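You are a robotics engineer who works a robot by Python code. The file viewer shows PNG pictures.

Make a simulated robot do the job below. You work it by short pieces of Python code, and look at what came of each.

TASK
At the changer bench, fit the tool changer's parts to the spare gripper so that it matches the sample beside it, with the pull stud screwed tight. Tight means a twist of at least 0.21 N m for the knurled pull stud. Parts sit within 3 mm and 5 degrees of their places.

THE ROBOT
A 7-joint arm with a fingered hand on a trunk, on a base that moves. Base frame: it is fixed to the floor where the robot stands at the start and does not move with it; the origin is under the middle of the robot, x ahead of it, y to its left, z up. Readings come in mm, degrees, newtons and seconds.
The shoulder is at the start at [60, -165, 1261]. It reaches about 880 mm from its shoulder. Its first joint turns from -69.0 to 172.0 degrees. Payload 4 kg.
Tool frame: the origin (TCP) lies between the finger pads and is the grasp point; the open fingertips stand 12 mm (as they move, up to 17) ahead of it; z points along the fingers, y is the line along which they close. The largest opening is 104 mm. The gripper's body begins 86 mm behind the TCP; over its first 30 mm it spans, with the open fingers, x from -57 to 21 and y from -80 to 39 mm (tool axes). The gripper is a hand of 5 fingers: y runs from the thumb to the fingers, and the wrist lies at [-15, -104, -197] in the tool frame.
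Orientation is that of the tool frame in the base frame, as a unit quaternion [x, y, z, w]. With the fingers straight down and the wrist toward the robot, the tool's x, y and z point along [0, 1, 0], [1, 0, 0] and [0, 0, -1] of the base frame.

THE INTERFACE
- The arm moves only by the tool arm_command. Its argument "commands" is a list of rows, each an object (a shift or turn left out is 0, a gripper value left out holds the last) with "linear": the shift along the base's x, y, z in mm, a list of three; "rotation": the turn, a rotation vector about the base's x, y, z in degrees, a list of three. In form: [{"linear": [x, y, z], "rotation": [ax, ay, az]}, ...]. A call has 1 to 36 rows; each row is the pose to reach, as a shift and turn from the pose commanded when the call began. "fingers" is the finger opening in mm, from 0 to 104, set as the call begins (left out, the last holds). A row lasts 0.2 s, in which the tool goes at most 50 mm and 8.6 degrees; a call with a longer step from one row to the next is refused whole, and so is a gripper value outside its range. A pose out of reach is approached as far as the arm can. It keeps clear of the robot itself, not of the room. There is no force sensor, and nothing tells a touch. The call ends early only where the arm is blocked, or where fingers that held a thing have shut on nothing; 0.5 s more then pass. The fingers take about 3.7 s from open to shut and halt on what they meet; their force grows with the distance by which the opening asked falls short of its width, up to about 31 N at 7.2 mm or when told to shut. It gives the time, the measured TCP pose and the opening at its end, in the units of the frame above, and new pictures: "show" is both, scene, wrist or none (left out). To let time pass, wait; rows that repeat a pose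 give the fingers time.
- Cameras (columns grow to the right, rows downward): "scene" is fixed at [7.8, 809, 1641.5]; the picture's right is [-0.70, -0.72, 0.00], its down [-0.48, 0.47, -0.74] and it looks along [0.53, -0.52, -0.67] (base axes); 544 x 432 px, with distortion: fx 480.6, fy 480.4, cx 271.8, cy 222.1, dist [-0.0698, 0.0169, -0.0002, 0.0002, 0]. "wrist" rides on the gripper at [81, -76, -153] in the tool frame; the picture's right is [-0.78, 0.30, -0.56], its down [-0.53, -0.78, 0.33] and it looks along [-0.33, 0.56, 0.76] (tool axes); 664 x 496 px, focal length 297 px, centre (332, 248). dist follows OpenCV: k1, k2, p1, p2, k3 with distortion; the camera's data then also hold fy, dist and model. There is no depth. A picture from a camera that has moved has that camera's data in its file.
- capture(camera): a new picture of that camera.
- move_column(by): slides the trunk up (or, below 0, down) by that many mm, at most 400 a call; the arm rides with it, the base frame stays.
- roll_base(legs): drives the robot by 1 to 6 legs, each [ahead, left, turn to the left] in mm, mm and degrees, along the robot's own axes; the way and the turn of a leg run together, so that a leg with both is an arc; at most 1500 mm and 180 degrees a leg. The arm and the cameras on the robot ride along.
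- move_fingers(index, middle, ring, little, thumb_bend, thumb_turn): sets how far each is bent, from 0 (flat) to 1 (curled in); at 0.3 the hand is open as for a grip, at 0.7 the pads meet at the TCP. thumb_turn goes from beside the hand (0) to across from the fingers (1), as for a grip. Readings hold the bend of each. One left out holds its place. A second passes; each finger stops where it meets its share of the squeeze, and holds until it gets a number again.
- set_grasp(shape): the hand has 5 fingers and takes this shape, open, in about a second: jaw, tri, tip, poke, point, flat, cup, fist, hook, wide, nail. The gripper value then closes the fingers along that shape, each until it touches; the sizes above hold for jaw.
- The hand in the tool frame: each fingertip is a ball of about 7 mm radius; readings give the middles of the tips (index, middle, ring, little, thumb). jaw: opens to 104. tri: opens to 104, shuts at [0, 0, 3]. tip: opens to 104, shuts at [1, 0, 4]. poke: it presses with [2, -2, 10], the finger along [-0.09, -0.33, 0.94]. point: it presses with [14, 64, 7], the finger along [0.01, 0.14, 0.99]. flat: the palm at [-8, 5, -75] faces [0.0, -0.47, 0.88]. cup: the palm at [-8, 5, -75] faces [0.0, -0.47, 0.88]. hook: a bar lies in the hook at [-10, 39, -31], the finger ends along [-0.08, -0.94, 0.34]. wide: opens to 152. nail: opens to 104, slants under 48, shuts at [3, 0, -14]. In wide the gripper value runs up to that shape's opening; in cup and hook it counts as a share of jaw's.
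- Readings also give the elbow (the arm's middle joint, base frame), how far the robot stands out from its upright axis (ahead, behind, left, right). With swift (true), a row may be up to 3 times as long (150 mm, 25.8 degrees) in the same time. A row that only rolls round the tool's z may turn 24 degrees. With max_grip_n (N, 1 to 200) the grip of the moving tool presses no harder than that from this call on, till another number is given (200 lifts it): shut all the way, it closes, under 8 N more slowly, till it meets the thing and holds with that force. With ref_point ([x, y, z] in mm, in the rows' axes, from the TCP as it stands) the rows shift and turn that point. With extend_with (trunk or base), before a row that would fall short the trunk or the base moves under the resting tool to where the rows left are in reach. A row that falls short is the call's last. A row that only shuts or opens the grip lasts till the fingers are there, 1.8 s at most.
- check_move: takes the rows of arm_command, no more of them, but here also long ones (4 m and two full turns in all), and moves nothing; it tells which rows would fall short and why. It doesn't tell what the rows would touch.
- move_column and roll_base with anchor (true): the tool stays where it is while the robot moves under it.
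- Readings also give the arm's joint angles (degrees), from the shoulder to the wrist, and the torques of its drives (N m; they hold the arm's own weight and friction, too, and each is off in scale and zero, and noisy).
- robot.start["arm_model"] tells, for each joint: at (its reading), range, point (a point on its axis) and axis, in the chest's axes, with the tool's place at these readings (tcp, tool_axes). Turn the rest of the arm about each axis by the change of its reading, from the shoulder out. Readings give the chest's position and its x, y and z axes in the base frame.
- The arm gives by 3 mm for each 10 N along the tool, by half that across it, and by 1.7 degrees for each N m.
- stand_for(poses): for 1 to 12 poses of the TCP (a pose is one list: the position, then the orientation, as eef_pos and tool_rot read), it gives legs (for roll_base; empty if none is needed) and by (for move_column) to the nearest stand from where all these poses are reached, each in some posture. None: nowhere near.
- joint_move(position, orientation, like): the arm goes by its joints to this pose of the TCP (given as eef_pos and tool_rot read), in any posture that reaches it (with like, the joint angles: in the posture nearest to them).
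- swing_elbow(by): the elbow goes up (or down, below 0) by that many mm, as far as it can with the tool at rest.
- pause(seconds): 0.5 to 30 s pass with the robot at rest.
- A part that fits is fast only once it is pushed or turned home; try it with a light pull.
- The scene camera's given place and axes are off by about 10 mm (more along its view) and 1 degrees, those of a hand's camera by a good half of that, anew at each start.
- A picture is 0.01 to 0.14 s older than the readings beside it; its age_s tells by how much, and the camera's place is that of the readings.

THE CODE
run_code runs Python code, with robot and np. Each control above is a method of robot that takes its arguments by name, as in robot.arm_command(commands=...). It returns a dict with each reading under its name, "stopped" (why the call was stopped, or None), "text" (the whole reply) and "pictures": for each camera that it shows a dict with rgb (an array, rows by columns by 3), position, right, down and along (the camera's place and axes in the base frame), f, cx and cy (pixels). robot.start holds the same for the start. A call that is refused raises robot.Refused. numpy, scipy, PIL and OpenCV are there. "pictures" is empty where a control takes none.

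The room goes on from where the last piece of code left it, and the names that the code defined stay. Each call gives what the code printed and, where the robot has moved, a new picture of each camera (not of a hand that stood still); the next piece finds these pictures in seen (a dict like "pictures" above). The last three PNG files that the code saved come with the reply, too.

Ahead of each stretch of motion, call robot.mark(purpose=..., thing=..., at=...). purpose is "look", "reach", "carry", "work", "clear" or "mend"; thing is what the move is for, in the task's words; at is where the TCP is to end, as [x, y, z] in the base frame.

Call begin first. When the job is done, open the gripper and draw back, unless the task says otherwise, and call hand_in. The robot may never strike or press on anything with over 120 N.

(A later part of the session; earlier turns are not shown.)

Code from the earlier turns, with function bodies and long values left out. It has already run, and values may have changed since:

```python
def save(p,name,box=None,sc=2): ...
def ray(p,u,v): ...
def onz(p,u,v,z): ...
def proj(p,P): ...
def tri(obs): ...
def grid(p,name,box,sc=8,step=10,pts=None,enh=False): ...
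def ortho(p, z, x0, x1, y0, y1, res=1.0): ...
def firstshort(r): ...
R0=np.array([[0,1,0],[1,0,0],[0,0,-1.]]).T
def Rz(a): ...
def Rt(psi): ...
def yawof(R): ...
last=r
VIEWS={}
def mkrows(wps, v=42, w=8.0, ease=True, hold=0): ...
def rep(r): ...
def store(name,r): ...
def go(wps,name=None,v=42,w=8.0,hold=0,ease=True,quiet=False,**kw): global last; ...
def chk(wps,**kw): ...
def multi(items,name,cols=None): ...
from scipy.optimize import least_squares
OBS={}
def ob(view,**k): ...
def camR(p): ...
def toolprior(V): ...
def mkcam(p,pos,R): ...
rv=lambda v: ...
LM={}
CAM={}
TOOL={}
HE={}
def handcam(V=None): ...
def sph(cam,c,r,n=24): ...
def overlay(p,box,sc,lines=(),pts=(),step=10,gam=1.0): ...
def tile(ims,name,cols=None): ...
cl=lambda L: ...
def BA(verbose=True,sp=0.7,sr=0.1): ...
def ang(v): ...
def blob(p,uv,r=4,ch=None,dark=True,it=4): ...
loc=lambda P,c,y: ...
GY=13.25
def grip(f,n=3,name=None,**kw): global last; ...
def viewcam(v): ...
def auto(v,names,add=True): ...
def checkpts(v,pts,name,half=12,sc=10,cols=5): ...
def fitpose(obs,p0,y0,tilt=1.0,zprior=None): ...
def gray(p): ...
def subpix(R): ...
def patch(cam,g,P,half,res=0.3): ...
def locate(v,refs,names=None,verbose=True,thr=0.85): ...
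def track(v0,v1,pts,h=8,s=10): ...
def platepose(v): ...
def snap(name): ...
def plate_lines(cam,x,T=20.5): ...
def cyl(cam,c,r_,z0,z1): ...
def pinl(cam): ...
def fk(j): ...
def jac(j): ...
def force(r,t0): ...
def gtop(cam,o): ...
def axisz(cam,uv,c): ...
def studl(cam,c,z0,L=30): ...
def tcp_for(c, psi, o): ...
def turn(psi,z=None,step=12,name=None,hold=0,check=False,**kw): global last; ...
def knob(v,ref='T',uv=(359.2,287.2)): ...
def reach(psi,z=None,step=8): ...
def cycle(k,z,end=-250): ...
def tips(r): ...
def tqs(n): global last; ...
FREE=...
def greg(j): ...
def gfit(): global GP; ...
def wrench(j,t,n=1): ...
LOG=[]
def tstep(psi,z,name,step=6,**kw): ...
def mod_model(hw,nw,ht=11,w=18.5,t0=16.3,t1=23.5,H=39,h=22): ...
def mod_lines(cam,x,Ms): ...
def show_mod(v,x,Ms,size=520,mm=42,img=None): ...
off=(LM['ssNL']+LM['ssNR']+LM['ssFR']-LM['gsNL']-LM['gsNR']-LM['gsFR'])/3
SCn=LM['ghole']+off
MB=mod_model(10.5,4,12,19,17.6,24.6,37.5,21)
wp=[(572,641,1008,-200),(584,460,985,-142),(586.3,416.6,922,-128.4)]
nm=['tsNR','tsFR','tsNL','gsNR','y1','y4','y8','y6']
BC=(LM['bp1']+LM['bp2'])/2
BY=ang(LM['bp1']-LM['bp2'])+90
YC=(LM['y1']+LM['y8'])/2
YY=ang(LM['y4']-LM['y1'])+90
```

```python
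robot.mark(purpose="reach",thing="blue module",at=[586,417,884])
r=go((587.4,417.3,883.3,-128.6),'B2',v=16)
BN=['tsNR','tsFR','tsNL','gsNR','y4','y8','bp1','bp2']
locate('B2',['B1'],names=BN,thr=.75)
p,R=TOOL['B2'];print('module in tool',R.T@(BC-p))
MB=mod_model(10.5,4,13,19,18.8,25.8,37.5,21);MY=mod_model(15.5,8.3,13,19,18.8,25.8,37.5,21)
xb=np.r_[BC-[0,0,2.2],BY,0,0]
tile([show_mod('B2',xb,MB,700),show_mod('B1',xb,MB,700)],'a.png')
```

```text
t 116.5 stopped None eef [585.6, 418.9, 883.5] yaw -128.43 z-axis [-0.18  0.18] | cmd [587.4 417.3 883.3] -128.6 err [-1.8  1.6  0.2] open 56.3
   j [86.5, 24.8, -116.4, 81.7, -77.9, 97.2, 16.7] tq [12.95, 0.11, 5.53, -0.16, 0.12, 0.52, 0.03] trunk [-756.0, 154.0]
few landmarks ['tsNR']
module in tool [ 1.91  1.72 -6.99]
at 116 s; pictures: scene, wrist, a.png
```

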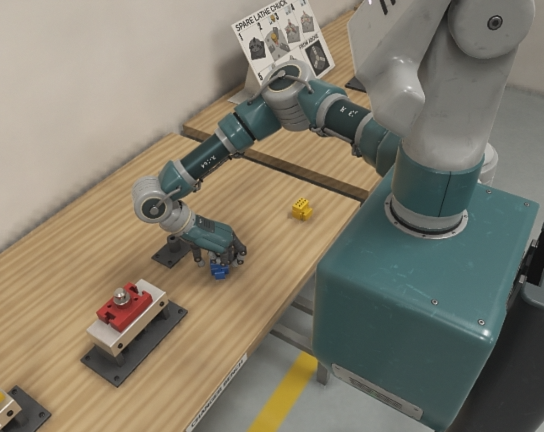

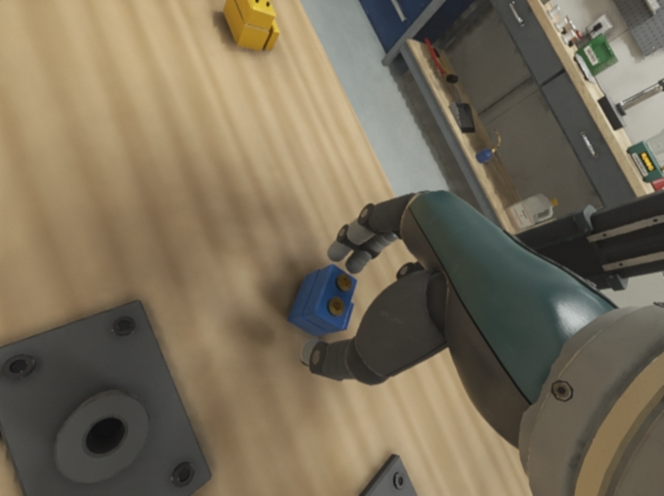

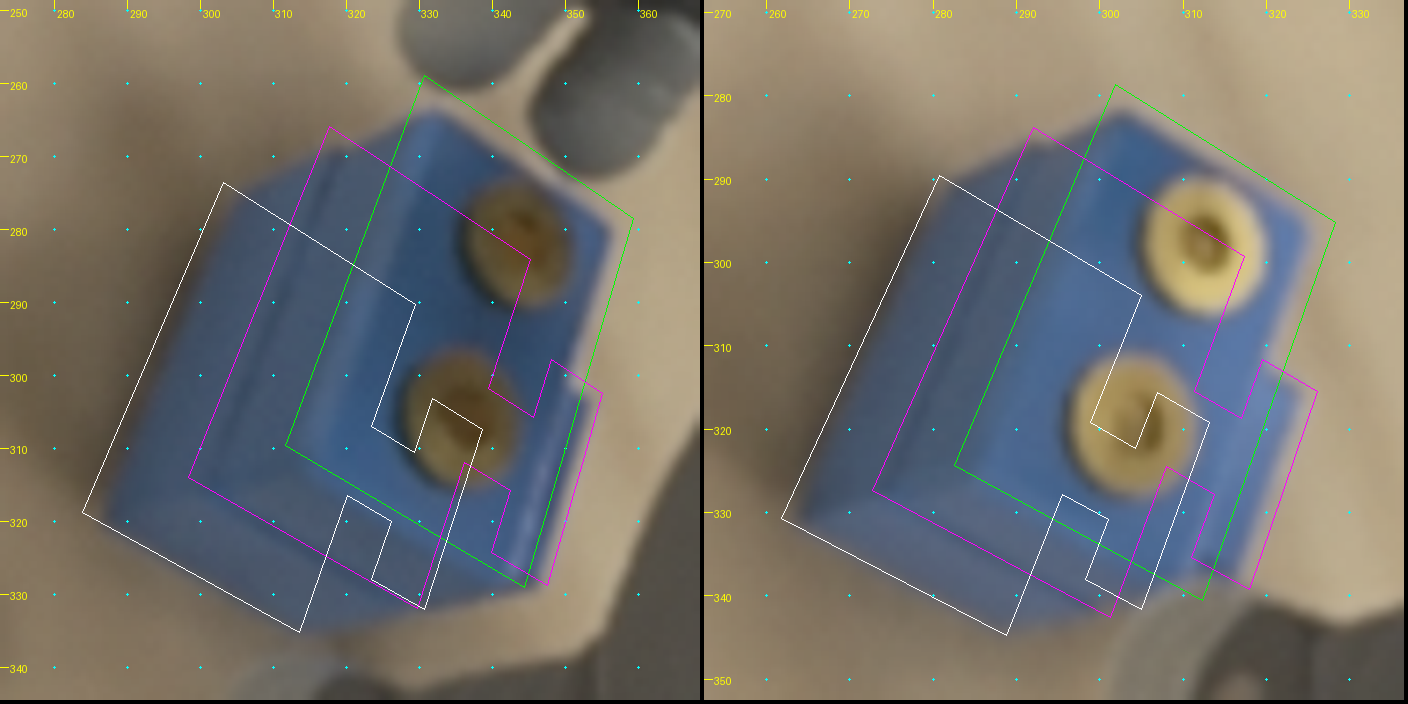

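```python
def pnp(v,**k):
    V=VIEWS[v];p0,R0_=toolprior(V);Ps=np.array([LM[n] for n in k]);U_=np.array(list(k.values()),float)
    def res(x):
        p=p0+x[:3];R=rv(x[3:])@R0_;c=mkcam(V,p+R@HE['p'],R@HE['R']);c['f']=HE['f']
        return np.r_[((proj(c,Ps)-U_)/0.25).ravel(),x[:3]/0.7,x[3:]/0.08]
    sol=least_squares(res,np.zeros(6),loss='soft_l1',f_scale=1.5)
    TOOL[v]=(p0+sol.x[:3],rv(sol.x[3:])@R0_);CAM[v]=viewcam(v);p,R=TOOL[v]
    print(v,'res',(sol.fun[:-6]*.25).round(1),'tool',p,'yaw %.2f'%yawof(R),'tool-cmd',p-V['cmd'][0])
B2=VIEWS['B2']
pts=dict(tsNR=blob(B2,(123,326),16),tsFR=blob(B2,(19,367),22),tsNL=blob(B2,(180,473),17),bp2=(343.6,282),bp1=(335.8,305.8))
pnp('B2',**pts)
p,R=TOOL['B2'];print('module in tool',R.T@(BC-p))
checkpts('B2',list(pts.values()),'b.png',half=22,sc=7,cols=5)
```

```text
B2 res [-0.6  0.3  0.9 -0.4 -0.2  0.5  0.1 -0.4 -0.  -0.1] tool [586.36 418.67 883.69] yaw -128.52 tool-cmd [-1.04  1.37  0.39]
module in tool [ 1.13  1.33 -6.7 ]
at 116 s; pictures: b.png
```

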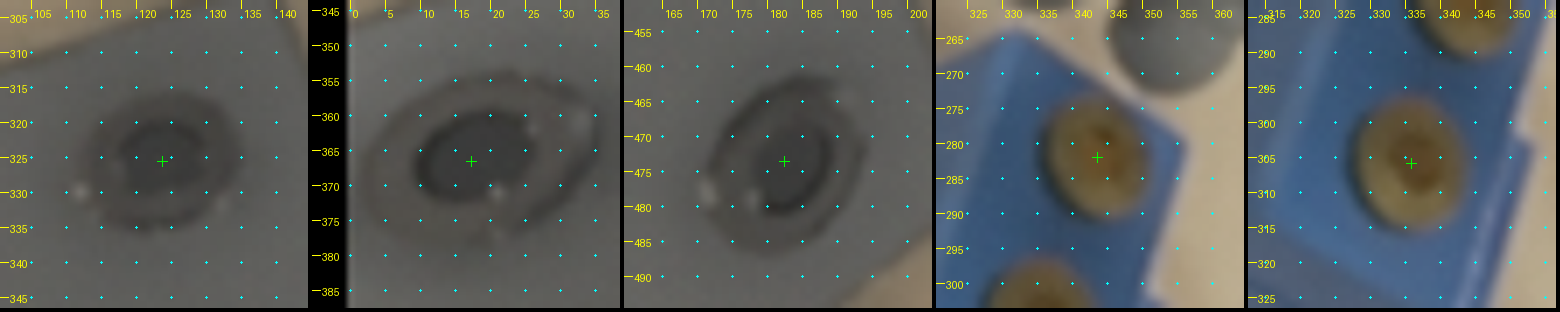

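```python
r=go((588.1,416.2,883.6,-128.6),'B3',fingers=24,max_grip_n=18,hold=5);tips(r)
locate('B3',['B2'],names=['tsNR','tsFR','tsNL','gsNR'],thr=.7)
tile([overlay(VIEWS['B3'],(275,240,385,360),8,gam=.7),overlay(VIEWS['B3']['scene'],(195,240,245,290),14,gam=.7)],'a.png')
```

```text
t 118.1 stopped None eef [586.2, 416.6, 883.9] yaw -128.43 z-axis [-0.18  0.18] | cmd [588.1 416.2 883.6] -128.6 err [-1.9  0.4  0.3] open 30.7
   j [86.5, 25.0, -116.5, 81.7, -77.9, 97.2, 16.6] tq [13.44, -0.06, 5.78, -0.33, 0.19, 0.62, -0.01] trunk [-756.0, 154.0]
   tips [[9.7, 22.2, 4.9], [-8.2, 22.2, 3.6], [0.2, -25.3, 3.2]] [0.58, 0.58, 1.0, 1.0, 0.56, 1.0]
few landmarks ['tsNR']
at 118 s; pictures: scene, wrist, a.png
```

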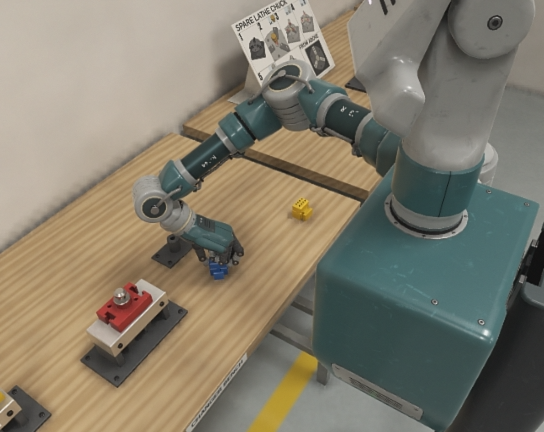

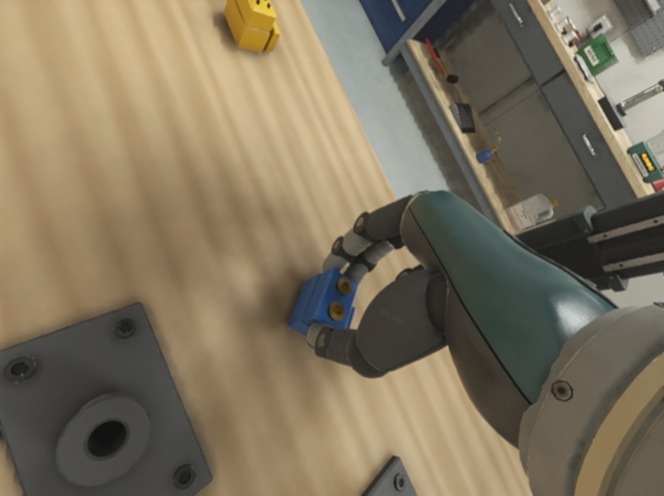

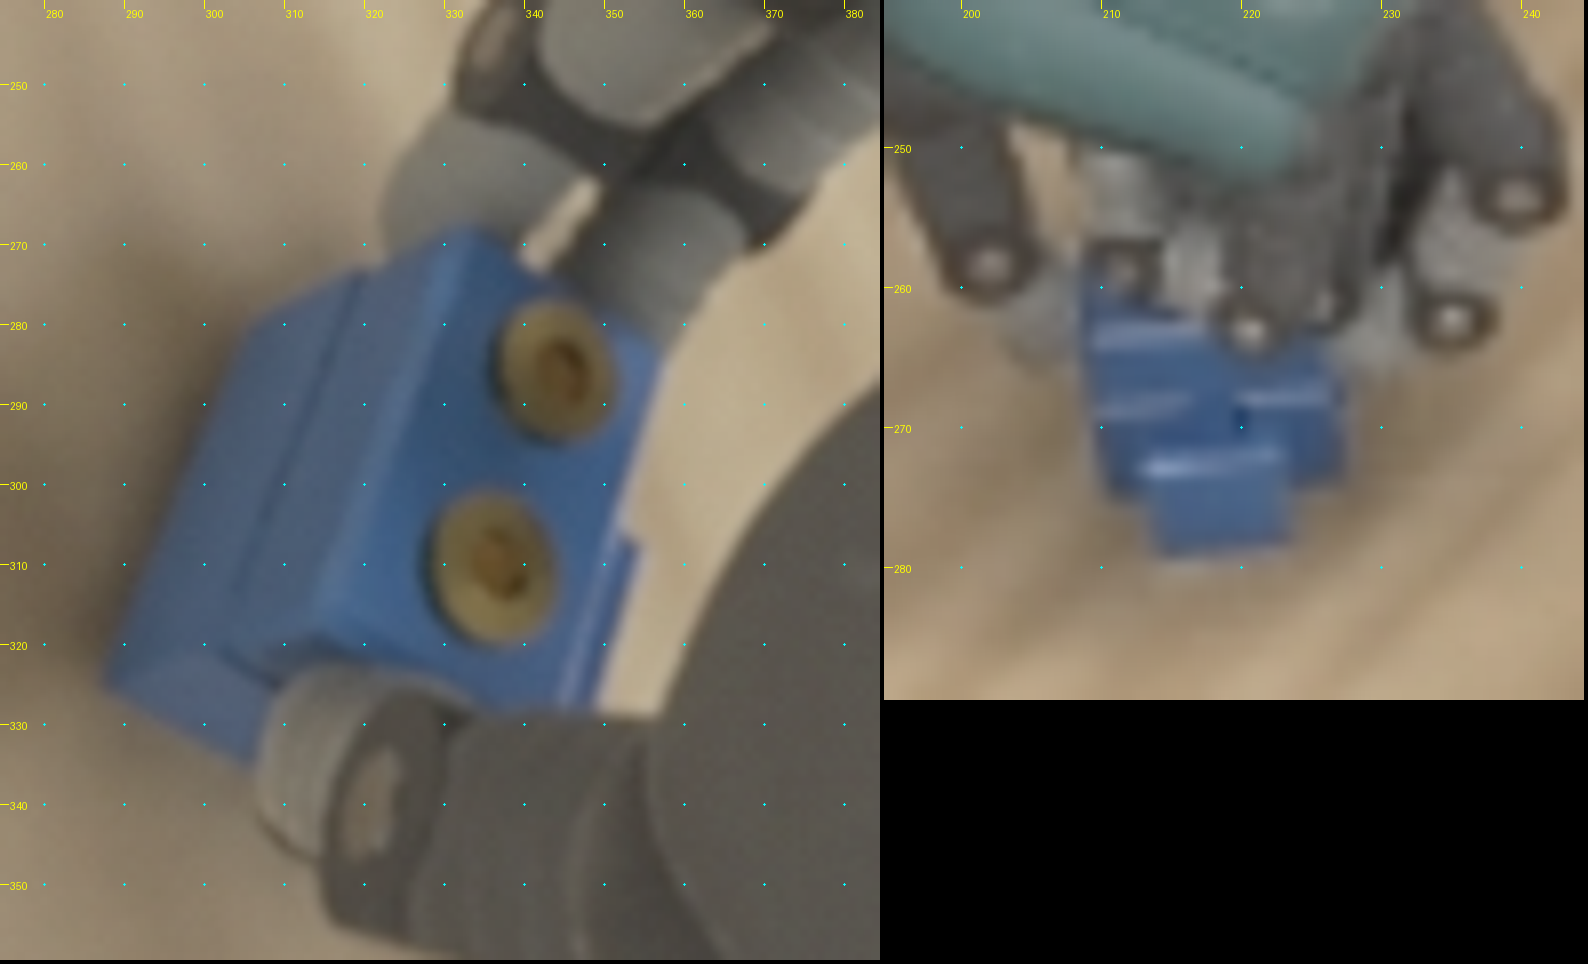

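```python
hc=handcam()
o,d=ray(hc,404,270);print('ring pin',o+d*(-19-o[0])/d[0])
def scene_in_tool(v,uv,x):
    p,R=TOOL.get(v) or toolprior(VIEWS[v]);o,d=ray(CAM['S'],*uv);o=R.T@(o-p);d=R.T@d;return o+d*(x-o[0])/d[0]
for x_ in(-44,-48,-52):print('little pins',scene_in_tool('B3',(220.7,263),x_),scene_in_tool('B3',(211.7,258.8),x_))
tile([overlay(VIEWS[k]['scene'],(70,250,160,325),8,gam=.7) for k in('Z2','V7','X5a','U3')],'a.png',2)
```

```text
ring pin [-19.    21.49 -38.99]
little pins [-44.     8.61 -36.59] [-44.    -8.18 -51.15]
little pins [-48.     8.95 -40.89] [-48.    -7.74 -55.36]
little pins [-52.     9.29 -45.19] [-52.    -7.3  -59.58]
at 118 s; pictures: a.png
```

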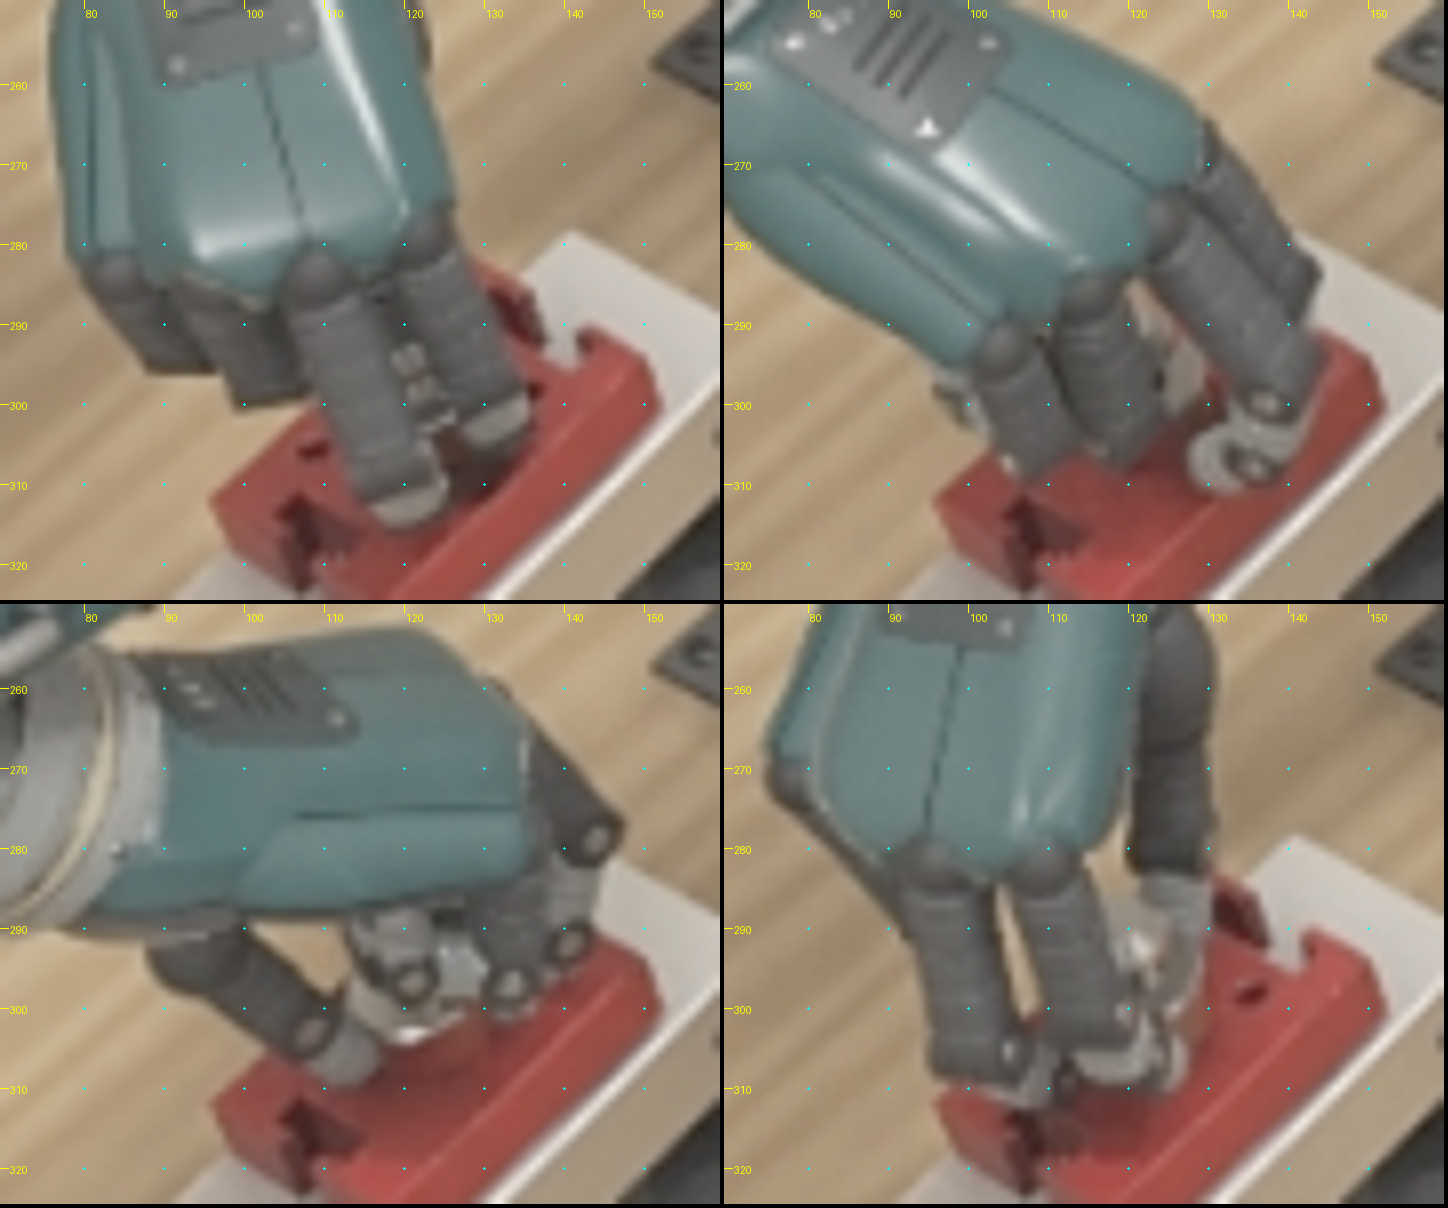

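```python
PH=np.array([570.75,643.7,955.5]);PYAW=13.3
print('plate yaw',ang(LM['PFL']-LM['PFR'])-90,ang(LM['PFR']-LM['PNR']),ang(LM['Pd1']-LM['Pd2'])-np.degrees(np.arctan2(37.4,28.7)))
SB=PH+Rz(PYAW)@[0,54.5,0];print(SB)
t=tcp_for([SB[0],SB[1],965],PYAW,[0.2,-1.5,33.8]);print(t)
wp=[(586,422,925,-122),(565,560,1030,-45),(553,670,1040,2),t]
if chk(wp+[t-[0,0,35,0]]):
    robot.mark(purpose="carry",thing="blue module",at=[560,697,967])
    r=go(wp,'B4',v=38,w=8.4);tips(r)
    GN2=['gsFL','gsNL','gsNR','ssFR','ssNR','Pd2','Pd1','gbL']
    locate('B4',['L','G'],names=GN2,thr=.8)
    xs=np.r_[PH+[0,0,.3],PYAW,0,0]
    tile([overlay(VIEWS['B4'],(265,240,395,370),7,plate_lines(CAM['B4'],xs),gam=.7),overlay(VIEWS['B4']['scene'],(65,275,145,350),9,gam=.7)],'a.png')
```

```text
plate yaw 13.63430679474385 13.258980588181794 13.088092436471669
[558.21 696.74 955.5 ]
[559.72 696.89 998.8   13.3 ]
20 every row is in reach
t 122.4 stopped None eef [559.7, 698.9, 998.1] yaw 13.49 z-axis [-0.09  0.07] | cmd [559.72 696.89 998.8 ] 13.3 err [-0.02  2.01 -0.7 ] open 29.9
   j [103.0, 4.0, -114.5, 100.8, -120.3, 70.9, -73.0] tq [12.56, 1.14, 6.43, -1.09, -0.6, 0.11, 0.05] trunk [-756.0, 154.0]
   tips [[9.7, 22.2, 4.9], [-8.2, 22.2, 3.6], [0.2, -25.3, 3.2]] [0.58, 0.58, 1.0, 1.0, 0.57, 1.0]
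B4 ['gsFL', 'gsNL', 'gsNR', 'ssFR', 'ssNR', 'gbL'] rms 0.11 tool [560.24 699.51 999.17] yaw 13.32 tilt [-0.12  0.14] tool-cmd [0.52 2.62 0.37] dx [ 0.81  0.1   0.22 -0.01  0.03 -0.11]
at 122 s; pictures: scene, wrist, a.png
```

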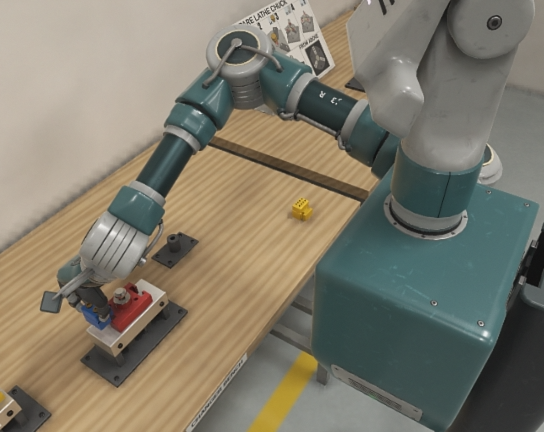

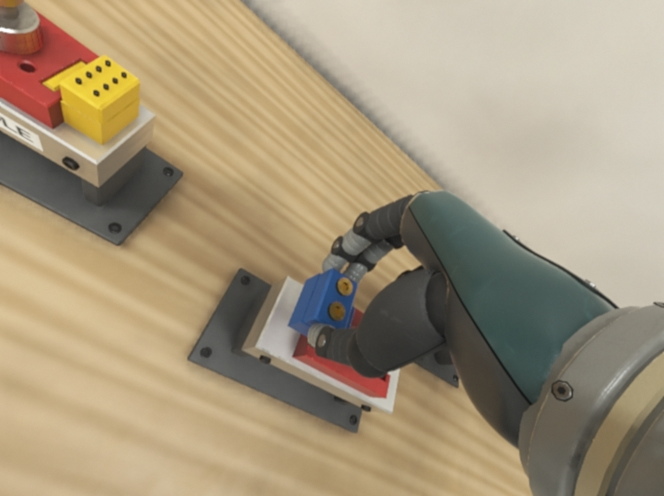

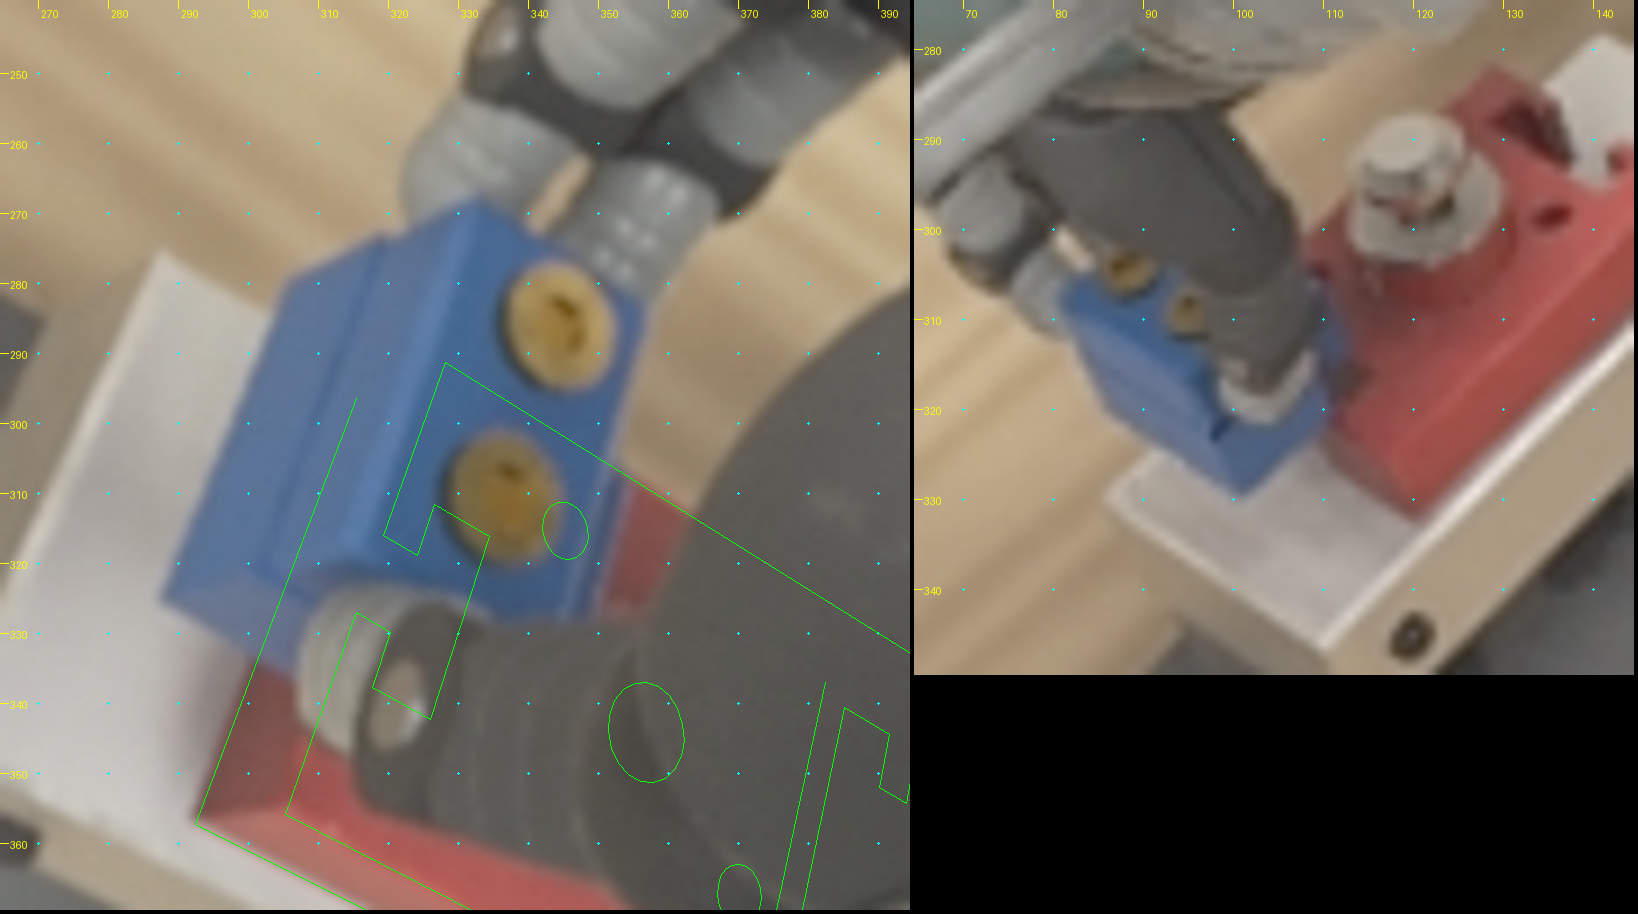

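```python
B4=VIEWS['B4'];B3=VIEWS['B3']
ob('B4',**B4['found']);auto('B4',['sy1','sy4','sy5','sy8']);ob('B4',sd2=blob(B4,(27,67),11,0),sbR=blob(B4,(70,162),12))
ob('B2',bp2=(343.6,282),bp1=(335.8,305.8),tsNR=(123.3,326),tsFR=(18.5,366.3),tsNL=(181.8,473.7),bcA=(304.3,275.3),bcB=(286.2,320.3),bcT=(331.8,263.3))
ob('B1',bcA=(281.7,290),bcB=(263.6,331),bcT=(302.7,281.3));ob('U',bcB=(81.5,140.5),bcT=(88.6,75))
BA(verbose=['Ph','ghole','bp1','bp2','sy1','sd2','Pd2'])
cS=CAM['S'];BC=(LM['bp1']+LM['bp2'])/2;BY=ang(LM['bp1']-LM['bp2'])+90
off=(LM['ssNL']+LM['ssNR']+LM['ssFR']-LM['gsNL']-LM['gsNR']-LM['gsFR'])/3
print('sample yellow',loc((LM['sy1']+LM['sy8']+LM['sy4']+LM['sy5'])/4,LM['Ph']+off,GY),'sd2',loc(LM['sd2'],LM['Ph']+off,GY),loc(LM['Pd2'],LM['Ph'],GY))
BM={n:loc(LM[n],BC,BY) for n in('bp1','bp2','bcA','bcB','bcT')};print(BM)
c4=CAM['B4']
bW=[('bp1',(336.8,310.3)),('bp2',(344.7,285.7)),('bcA',(305.3,279.6)),('bcB',(287,325.3)),('bcT',(332.7,267.5))]
oS=[(cS,BM['bp2'],(88,304.4)),(cS,BM['bp1'],(95.2,308.8)),(cS,BM['bcB'],(100.8,330.3)),(cS,BM['bcA'],(85.8,320.3))]
x=fitpose([(c4,BM[n],uv) for n,uv in bW],[558,699,1005],283,tilt=.5);print(loc(x[:3],LM['Ph'],PYAW))
x=fitpose([(c4,BM[n],uv) for n,uv in bW]+oS,[558,699,1005],283,tilt=.5);print(loc(x[:3],LM['Ph'],PYAW))
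p,R=TOOL['B4'];print('in tool',R.T@(x[:3]-p))
# tongue geometry
for n,o_ in dict(a=[('A',244.5,437.5),('S',214.8,279),('U',134.7,146.3)],b=[('A',237.3,458.5),('S',224.7,278.3)],c=[('A',249.8,440.7),('S',214.3,272.7),('W1',124.3,263.3),('U',136.3,132.3)]).items():
    X,e=tri([(CAM[v],u,w) for v,u,w in o_]);print(n,loc(X,BC,BY),e)
```

```text
sy1 [78.59 80.77] [78.26 80.79]
sy4 [107.56  62.82] [107.5  63.1]
sy5 [96.27 92.89] [96.01 92.86]
sy8 [123.55  74.7 ] [123.56  74.74]
cost 197.1 HE [ 4.69 -7.26 -5.68 -0.19  0.33 -0.23] sd [0.3  0.34 0.47 0.06 0.06 0.06] S [-20.26  -0.64   3.92  -0.88  -1.17   0.62] df -0.17
extra [ 0.06 -0.17 -0.39  0.83  0.8   1.24 -0.18 -0.29 -0.13  0.61 -0.04 -0.24  1.17 -0.15  0.13 -0.39 -0.02 -1.43]
W1 rms 0.14 worst rFL [ 0.05 -0.29] [ 0.68  0.42 -0.06 -0.01 -0.08  0.03] 
A rms 0.21 worst sbR [-1.   -0.13] [-0.61 -0.26  0.21 -0.02 -0.04 -0.01] tool-cmd [-2.25 -0.18 -0.15] -0.38 tilt [-0.06 -0.05]
B rms 0.19 worst sbR [-0.8  -0.03] [ 0.08 -0.19  0.1  -0.01 -0.02  0.06] tool-cmd [0.3  1.99 0.34] -0.15 tilt [0.05 0.03]
C rms 0.07 worst rFR [-0.2   0.02] [-0.77 -0.98 -0.14 -0.    0.   -0.05] tool-cmd [ 0.58 -1.19 -1.42] -0.16 tilt [-0.27  0.18]
D rms 0.07 worst Rd2 [0.04 0.13] [-0.07  0.51  0.04  0.04 -0.02  0.04] tool-cmd [0.71 2.34 0.79] -0.12 tilt [-0.3   0.24]
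E rms 0.12 worst RFL [ 0.26 -0.1 ] [ 0.69  0.28  0.38  0.08 -0.02  0.16] tool-cmd [-1.35  0.99  0.27] -0.14 tilt [-0.32 -0.02]
G rms 0.12 worst gFL [0.07 0.39] [-0.48  0.37 -0.01 -0.06 -0.04 -0.01] tool-cmd [-2.89  1.25 -0.04] -0.06 tilt [ 0.09 -0.01]
L rms 0.13 worst PFL [-0.11 -0.35] [ 0.36 -0.37  0.51 -0.07 -0.02  0.06] tool-cmd [ 0.08 -0.86  0.02] -0.25 tilt [-0.22  0.01]
M rms 0.08 worst bp1 [-0.08 -0.13] [ 0.05  0.59 -0.38 -0.05 -0.03  0.  ] tool-cmd [-0.07  0.73  1.4 ] -0.30 tilt [-0.17 -0.07]
N rms 0.08 worst tsFL [ 0.01 -0.15] [-0.27  0.46  0.16  0.01 -0.    0.02] tool-cmd [0.27 0.08 0.11] -0.41 tilt [-0.27  0.02]
Q rms 0.16 worst PFL [-0.21  0.54] [-0.16  0.18 -1.03 -0.02 -0.01  0.04] tool-cmd [-0.41 -0.05 -0.19] -0.10 tilt [-0.27  0.18]
U rms 0.31 worst bcB [ 0.4  -0.84] [ 0.61 -0.2   0.04 -0.03 -0.05 -0.13] tool-cmd [-0.31  1.03  2.92] -0.29 tilt [-0.12 -0.08]
B1 rms 0.11 worst gsNR [-0.3   0.09] [-1.06 -0.39 -0.45 -0.21 -0.05 -0.07] tool-cmd [-1.29 -0.29  0.83] -0.02 tilt [-0.11 -0.  ]
B2 rms 0.11 worst bcB [-0.22  0.14] [ 0.17 -0.71  0.32  0.05 -0.05  0.01] tool-cmd [-1.24  1.45  0.43] 0.15 tilt [-0.12  0.21]
B4 rms 0.91 worst sbR [ 1.45 -4.18] [ 0.73  0.14  0.13 -0.03  0.04 -0.14] tool-cmd [0.44 2.67 0.27] -0.01 tilt [-0.13  0.12]
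S rms 0.17 worst gFL [-0.58  0.22]  
Pd2 [563.39 622.34 955.56] [0.31 0.27 0.53]
Ph [570.51 643.77 955.51] [0.36 0.29 0.57]
bp1 [591.95 424.02 890.52] [0.26 0.26 0.54]
bp2 [580.75 409.99 890.53] [0.27 0.27 0.54]
ghole [570.59 644.26 932.7 ] [0.39 0.35 0.63]
sd2 [552.6  928.43 957.32] [0.62 0.73 0.8 ]
sy1 [559.92 899.24 973.88] [0.56 0.57 0.63]
sample yellow [ -0.02 -54.92  18.95] sd2 [-12.41 -19.82   2.32] [-11.85 -19.23   0.05]
{'bp1': array([ 0.  , -8.97, -0.  ]), 'bp2': array([-0.  ,  8.97,  0.  ]), 'bcA': array([-11.44,  20.04, -41.92]), 'bcB': array([-11.51, -18.56, -40.32]), 'bcT': array([-11.49,  17.63,  -2.92])}
pose [ 558.95  699.06 1006.45  283.03   -0.4     0.3 ] sd [0.56 0.35 0.86 0.41 0.29 0.3 ] res [ 0.1  0.   0.1  0.2 -0.  -0.1  0.  -0.1 -0.1 -0.1 -0.2  0.2]
[ 1.47 56.46 50.94]
pose [ 559.05  699.   1006.16  283.02   -0.39    0.27] sd [0.43 0.25 0.63 0.38 0.26 0.28] res [-0.1  0.  -0.1  0.3 -0.1 -0.1 -0.  -0.1 -0.2  0.   0.  -0.5 -0.  -0.3 -0.2 -0.4  0.1  0.1 -0.2  0.2]
[ 1.56 56.38 50.65]
in tool [-0.27 -1.21 -7.08]
a [ 24.77 -10.91 -39.17] [0.66, 0.23, 0.46]
b [ 25.17  10.44 -39.19] [0.1, 0.1]
c [ 24.81 -10.26 -19.11] [0.25, 0.3, 0.31, 0.59]
at 122 s; pictures: none, as the robot has not moved
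```

```python
OBS.pop(('B4','sbR'))
PH=LM['Ph'].copy();t4=np.array(last['joint torques'])
GN3=['gsFL','gsNL','gsNR','ssFR','ssNR','gbL','sy1','sy8']
def modpose(v,ref,pts,Mdl,y0,tilt=1.0):
    t=track(ref,v,[uv for n,uv in pts],h=7,s=8);print('in-hand shift',[(tuple((a-uv).round(1).tolist()),round(sc,2)) for (a,sc),(n,uv) in zip(t,pts)])
    p,R=TOOL[v]
    x=fitpose([(CAM[v],Mdl[n],a) for (a,sc),(n,uv) in zip(t,pts) if sc>.75],p+[0,0,7],y0,tilt=tilt);print('module rel plate',loc(x[:3],PH,PYAW),'rigid',loc(p+R@INH,PH,PYAW));return x
INH=np.array([-0.27,-1.21,-7.08])
r=go((558.7,694.7,991.5,13.5),'B5',v=5)
locate('B5',['B4'],names=GN3);modpose('B5','B4',bW,BM,283)
```

```text
t 123.0 stopped None eef [559.2, 694.3, 992.8] yaw 13.16 z-axis [-0.2  0.3] | cmd [558.7 694.7 991.5] 13.5 err [ 0.5 -0.4  1.3] open 29.4
   j [102.4, 4.3, -115.1, 101.3, -121.3, 70.7, -72.0] tq [12.23, 1.02, 6.38, -1.0, -0.56, 0.26, 0.03] trunk [-756.0, 154.0]
B5 ['gsFL', 'gsNL', 'gsNR', 'ssFR', 'ssNR', 'gbL', 'sy1', 'sy8'] rms 0.12 tool [558.78 696.06 992.43] yaw 13.18 tilt [-0.19  0.32] tool-cmd [0.08 1.36 0.93] dx [ 0.27  0.93  0.71  0.02 -0.03  0.02]
in-hand shift [((0.7, 1.9), 0.7), ((0.1, 0.6), 0.97), ((1.1, -2.6), 0.85), ((-0.1, 1.1), 0.99), ((-0.7, 0.5), 0.98)]
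pose [ 552.8   697.42 1005.56  284.92   -0.55   -3.58] sd [0.72 0.4  0.99 0.48 0.37 0.44] res [ 0.1  0.4 -0.5  0.5  0.2 -0.3  0.1 -0.6 -0.2 -1.1]
module rel plate [-4.9  56.28 50.05] rigid [-0.58 53.28 44.  ]
at 123 s; pictures: scene, wrist
```

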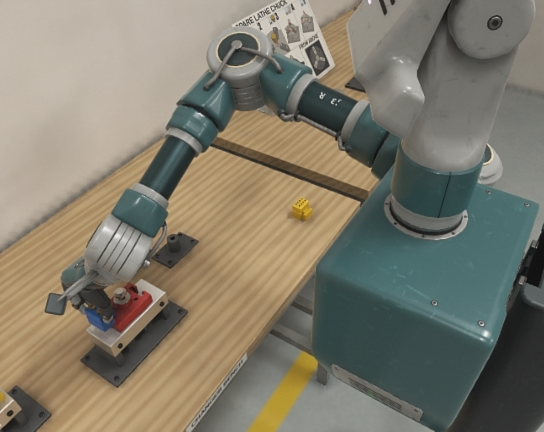

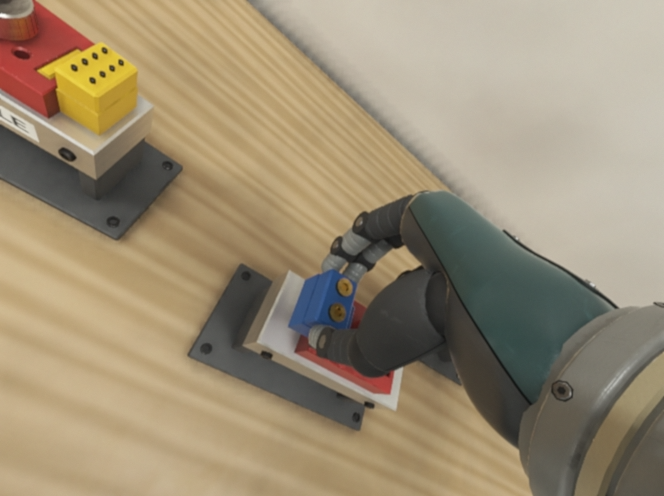

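```python
snap('B5b');locate('B5b',['B4'],names=GN3)
def mpts(v,cam,Mdl,dyaw):
    p,R=TOOL[v];c=p+R@INH;Rm=R@R0.T@Rz(dyaw)
    return proj(cam,np.array([c+Rm@m for m in Mdl.values()]))
tile([overlay(VIEWS[k],(280,255,365,345),8,pts=mpts(k,CAM[k],BM,269.7),gam=.7) for k in('B4','B5b')]+[overlay(VIEWS[k]['scene'],(72,292,127,340),12,pts=mpts(k,cS,BM,269.7),gam=.7) for k in('B4','B5b')],'a.png',2)
```

```text
B5b ['gsFL', 'gsNL', 'gsNR', 'ssFR', 'ssNR', 'gbL', 'sy1', 'sy8'] rms 0.12 tool [558.78 696.06 992.43] yaw 13.18 tilt [-0.19  0.32] tool-cmd [0.08 1.36 0.93] dx [ 0.27  0.93  0.71  0.03 -0.02  0.02]
at 123 s; pictures: a.png
```

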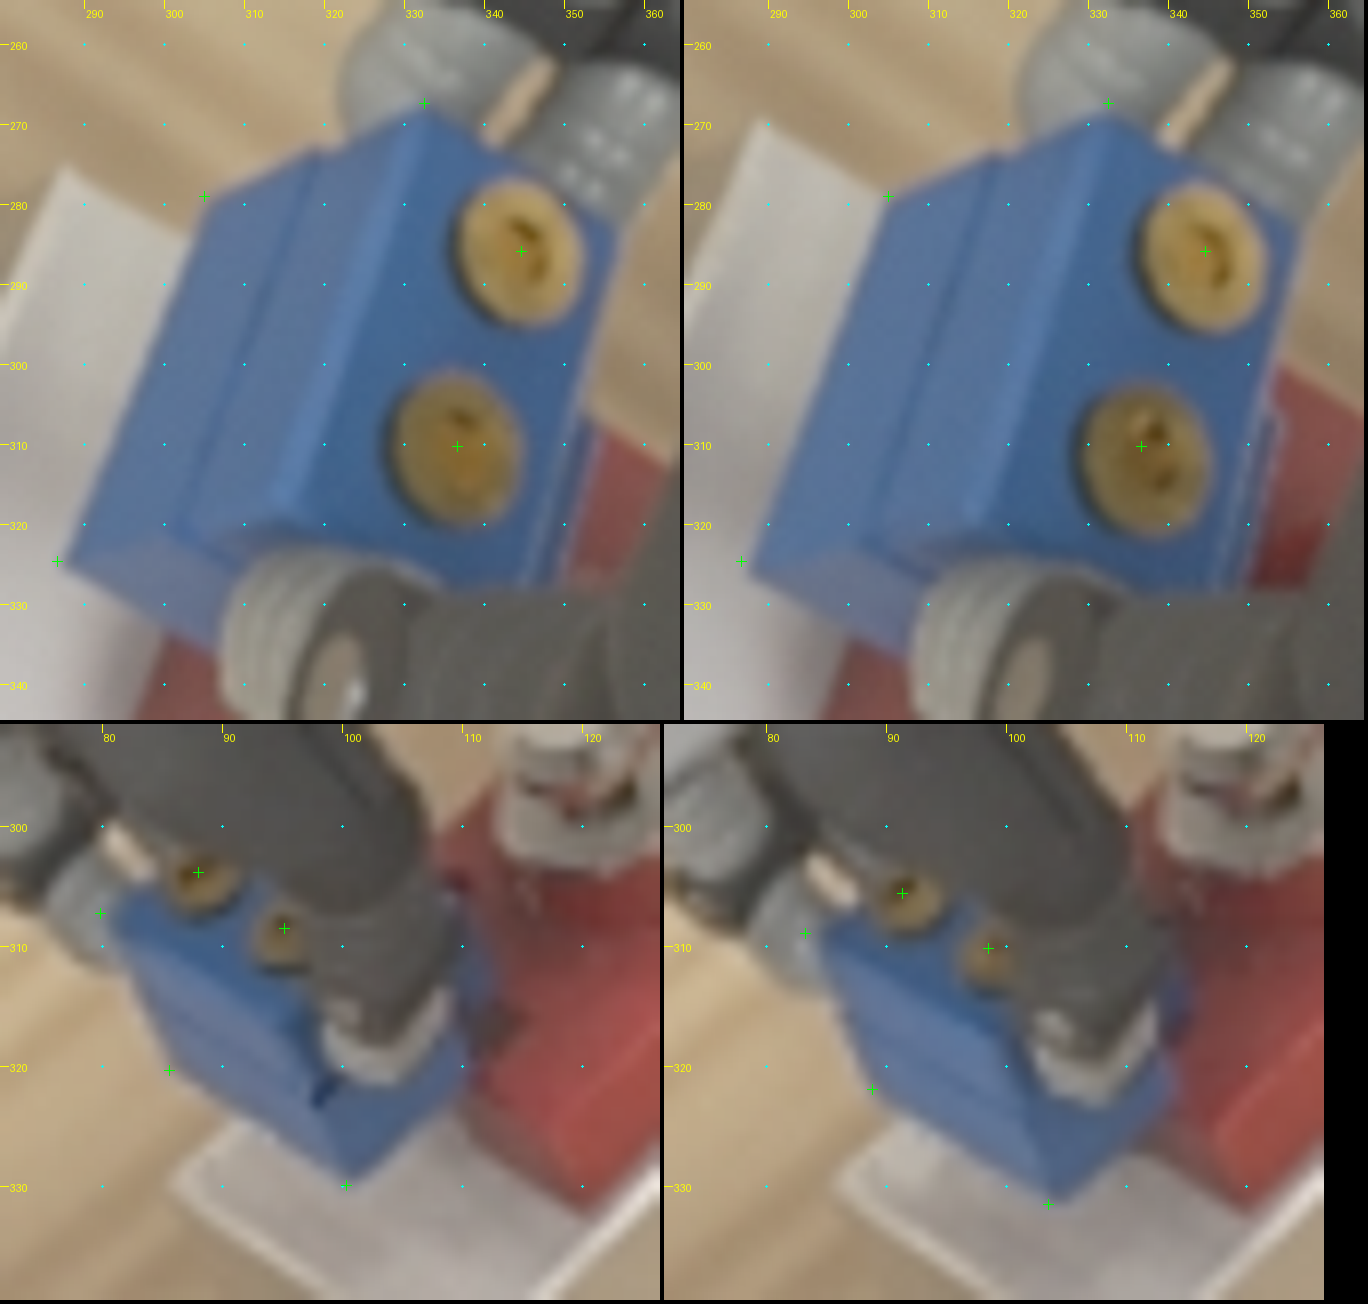

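```python
INH=np.array([-0.55,-1.7,-7.0]);t5=np.array(last['joint torques'])
r=go([(559.35,696.3,990.5,13.6),(559.35,696.3,982,13.6)],'B6',v=2.2,ease=False)
def st(v,ref='B4',names=GN3):
    locate(v,[ref],names=names);p,R=TOOL[v];print('rigid module rel plate',loc(p+R@INH,PH,PYAW),'F on hand',force(last,t5))
st('B6')
def showB(k): tile([overlay(VIEWS[k],(280,255,365,345),8,pts=mpts(k,CAM[k],BM,269.7),gam=.7),overlay(VIEWS[k]['scene'],(72,292,127,345),13,pts=mpts(k,cS,BM,269.7),gam=.7)],'a.png')
showB('B6')
```

```text
t 124.5 stopped None eef [559.3, 697.3, 983.3] yaw 13.16 z-axis [-0.13  0.39] | cmd [559.35 696.3  982.  ] 13.6 err [-0.05  1.    1.3 ] open 29.8
   j [101.4, 3.8, -115.8, 100.5, -122.3, 70.3, -71.6] tq [12.26, 0.3, 6.32, -1.31, -0.56, 0.12, -0.06] trunk [-756.0, 154.0]
B6 ['gsFL', 'gsNL', 'gsNR', 'ssFR', 'ssNR', 'gbL', 'sy1', 'sy8'] rms 0.18 tool [559.75 697.87 983.19] yaw 13.16 tilt [-0.13  0.33] tool-cmd [0.4  1.57 1.19] dx [ 0.42  0.15  0.19 -0.01 -0.01 -0.03]
rigid module rel plate [ 0.28 54.53 34.68] F on hand [-0.53 -1.66  0.99]
at 125 s; pictures: scene, wrist, a.png
```

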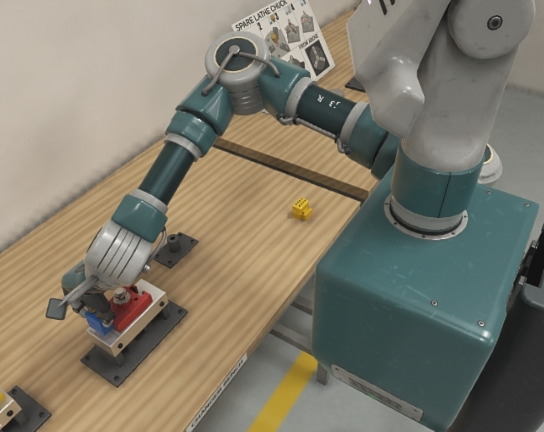

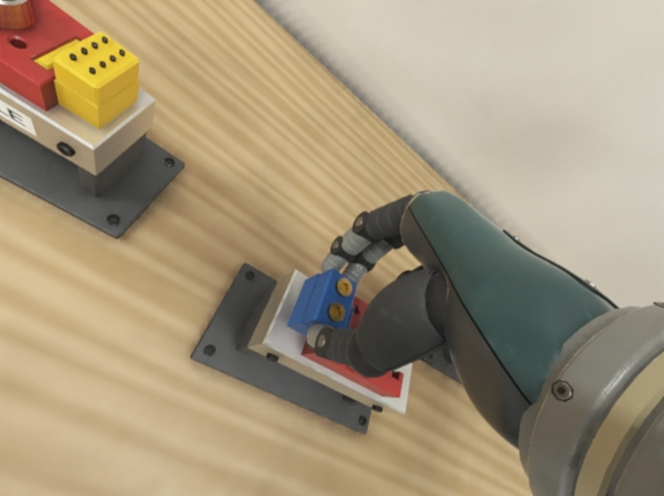

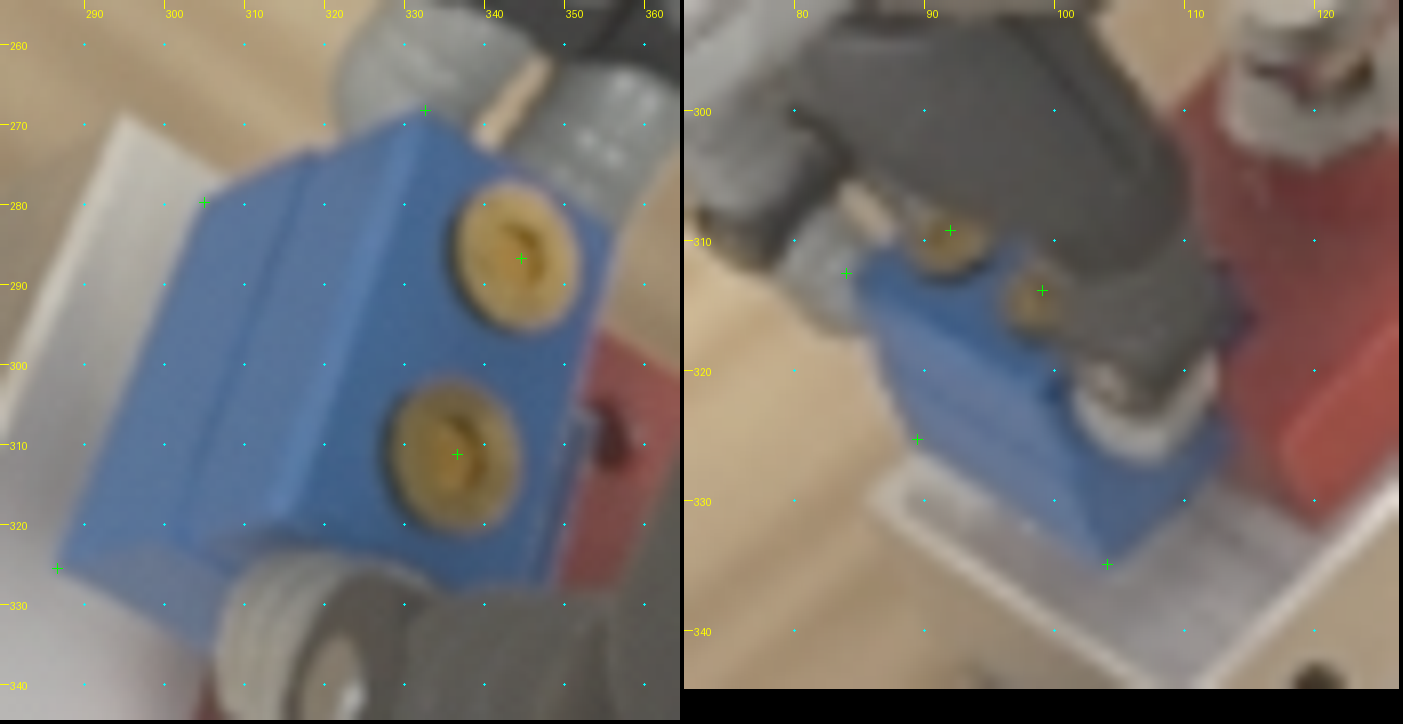

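```python
robot.mark(purpose="work",thing="blue module",at=[560,698,967])
r=go((559.3,696.5,959,13.6),'B7',v=3.3,ease=False);tips(r)
st('B7');showB('B7')
```

```text
t 126.3 stopped None eef [560.9, 697.7, 967.1] yaw 13.65 z-axis [0.03 0.41] | cmd [559.3 696.5 959. ] 13.6 err [1.6 1.2 8.1] open 30.8
   j [99.5, 3.1, -117.0, 99.2, -124.3, 69.3, -71.1] tq [7.36, -0.32, 2.06, 0.04, 0.64, -0.41, -0.17] trunk [-756.0, 154.0]
   tips [[9.7, 22.2, 4.9], [-8.7, 22.1, 4.0], [-0.8, -25.5, 3.2]] [0.59, 0.59, 1.0, 1.0, 0.57, 1.0]
B7 ['gsFL', 'gsNL', 'gsNR', 'ssFR', 'ssNR', 'gbL', 'sy8'] rms 0.13 tool [559.92 698.66 967.13] yaw 13.51 tilt [0.09 0.43] tool-cmd [0.62 2.16 8.13] dx [-0.44  0.11  0.16  0.06 -0.02 -0.06]
rigid module rel plate [ 0.6  55.25 18.61] F on hand [-0.04 -0.72 12.19]
at 126 s; pictures: scene, wrist, a.png
```

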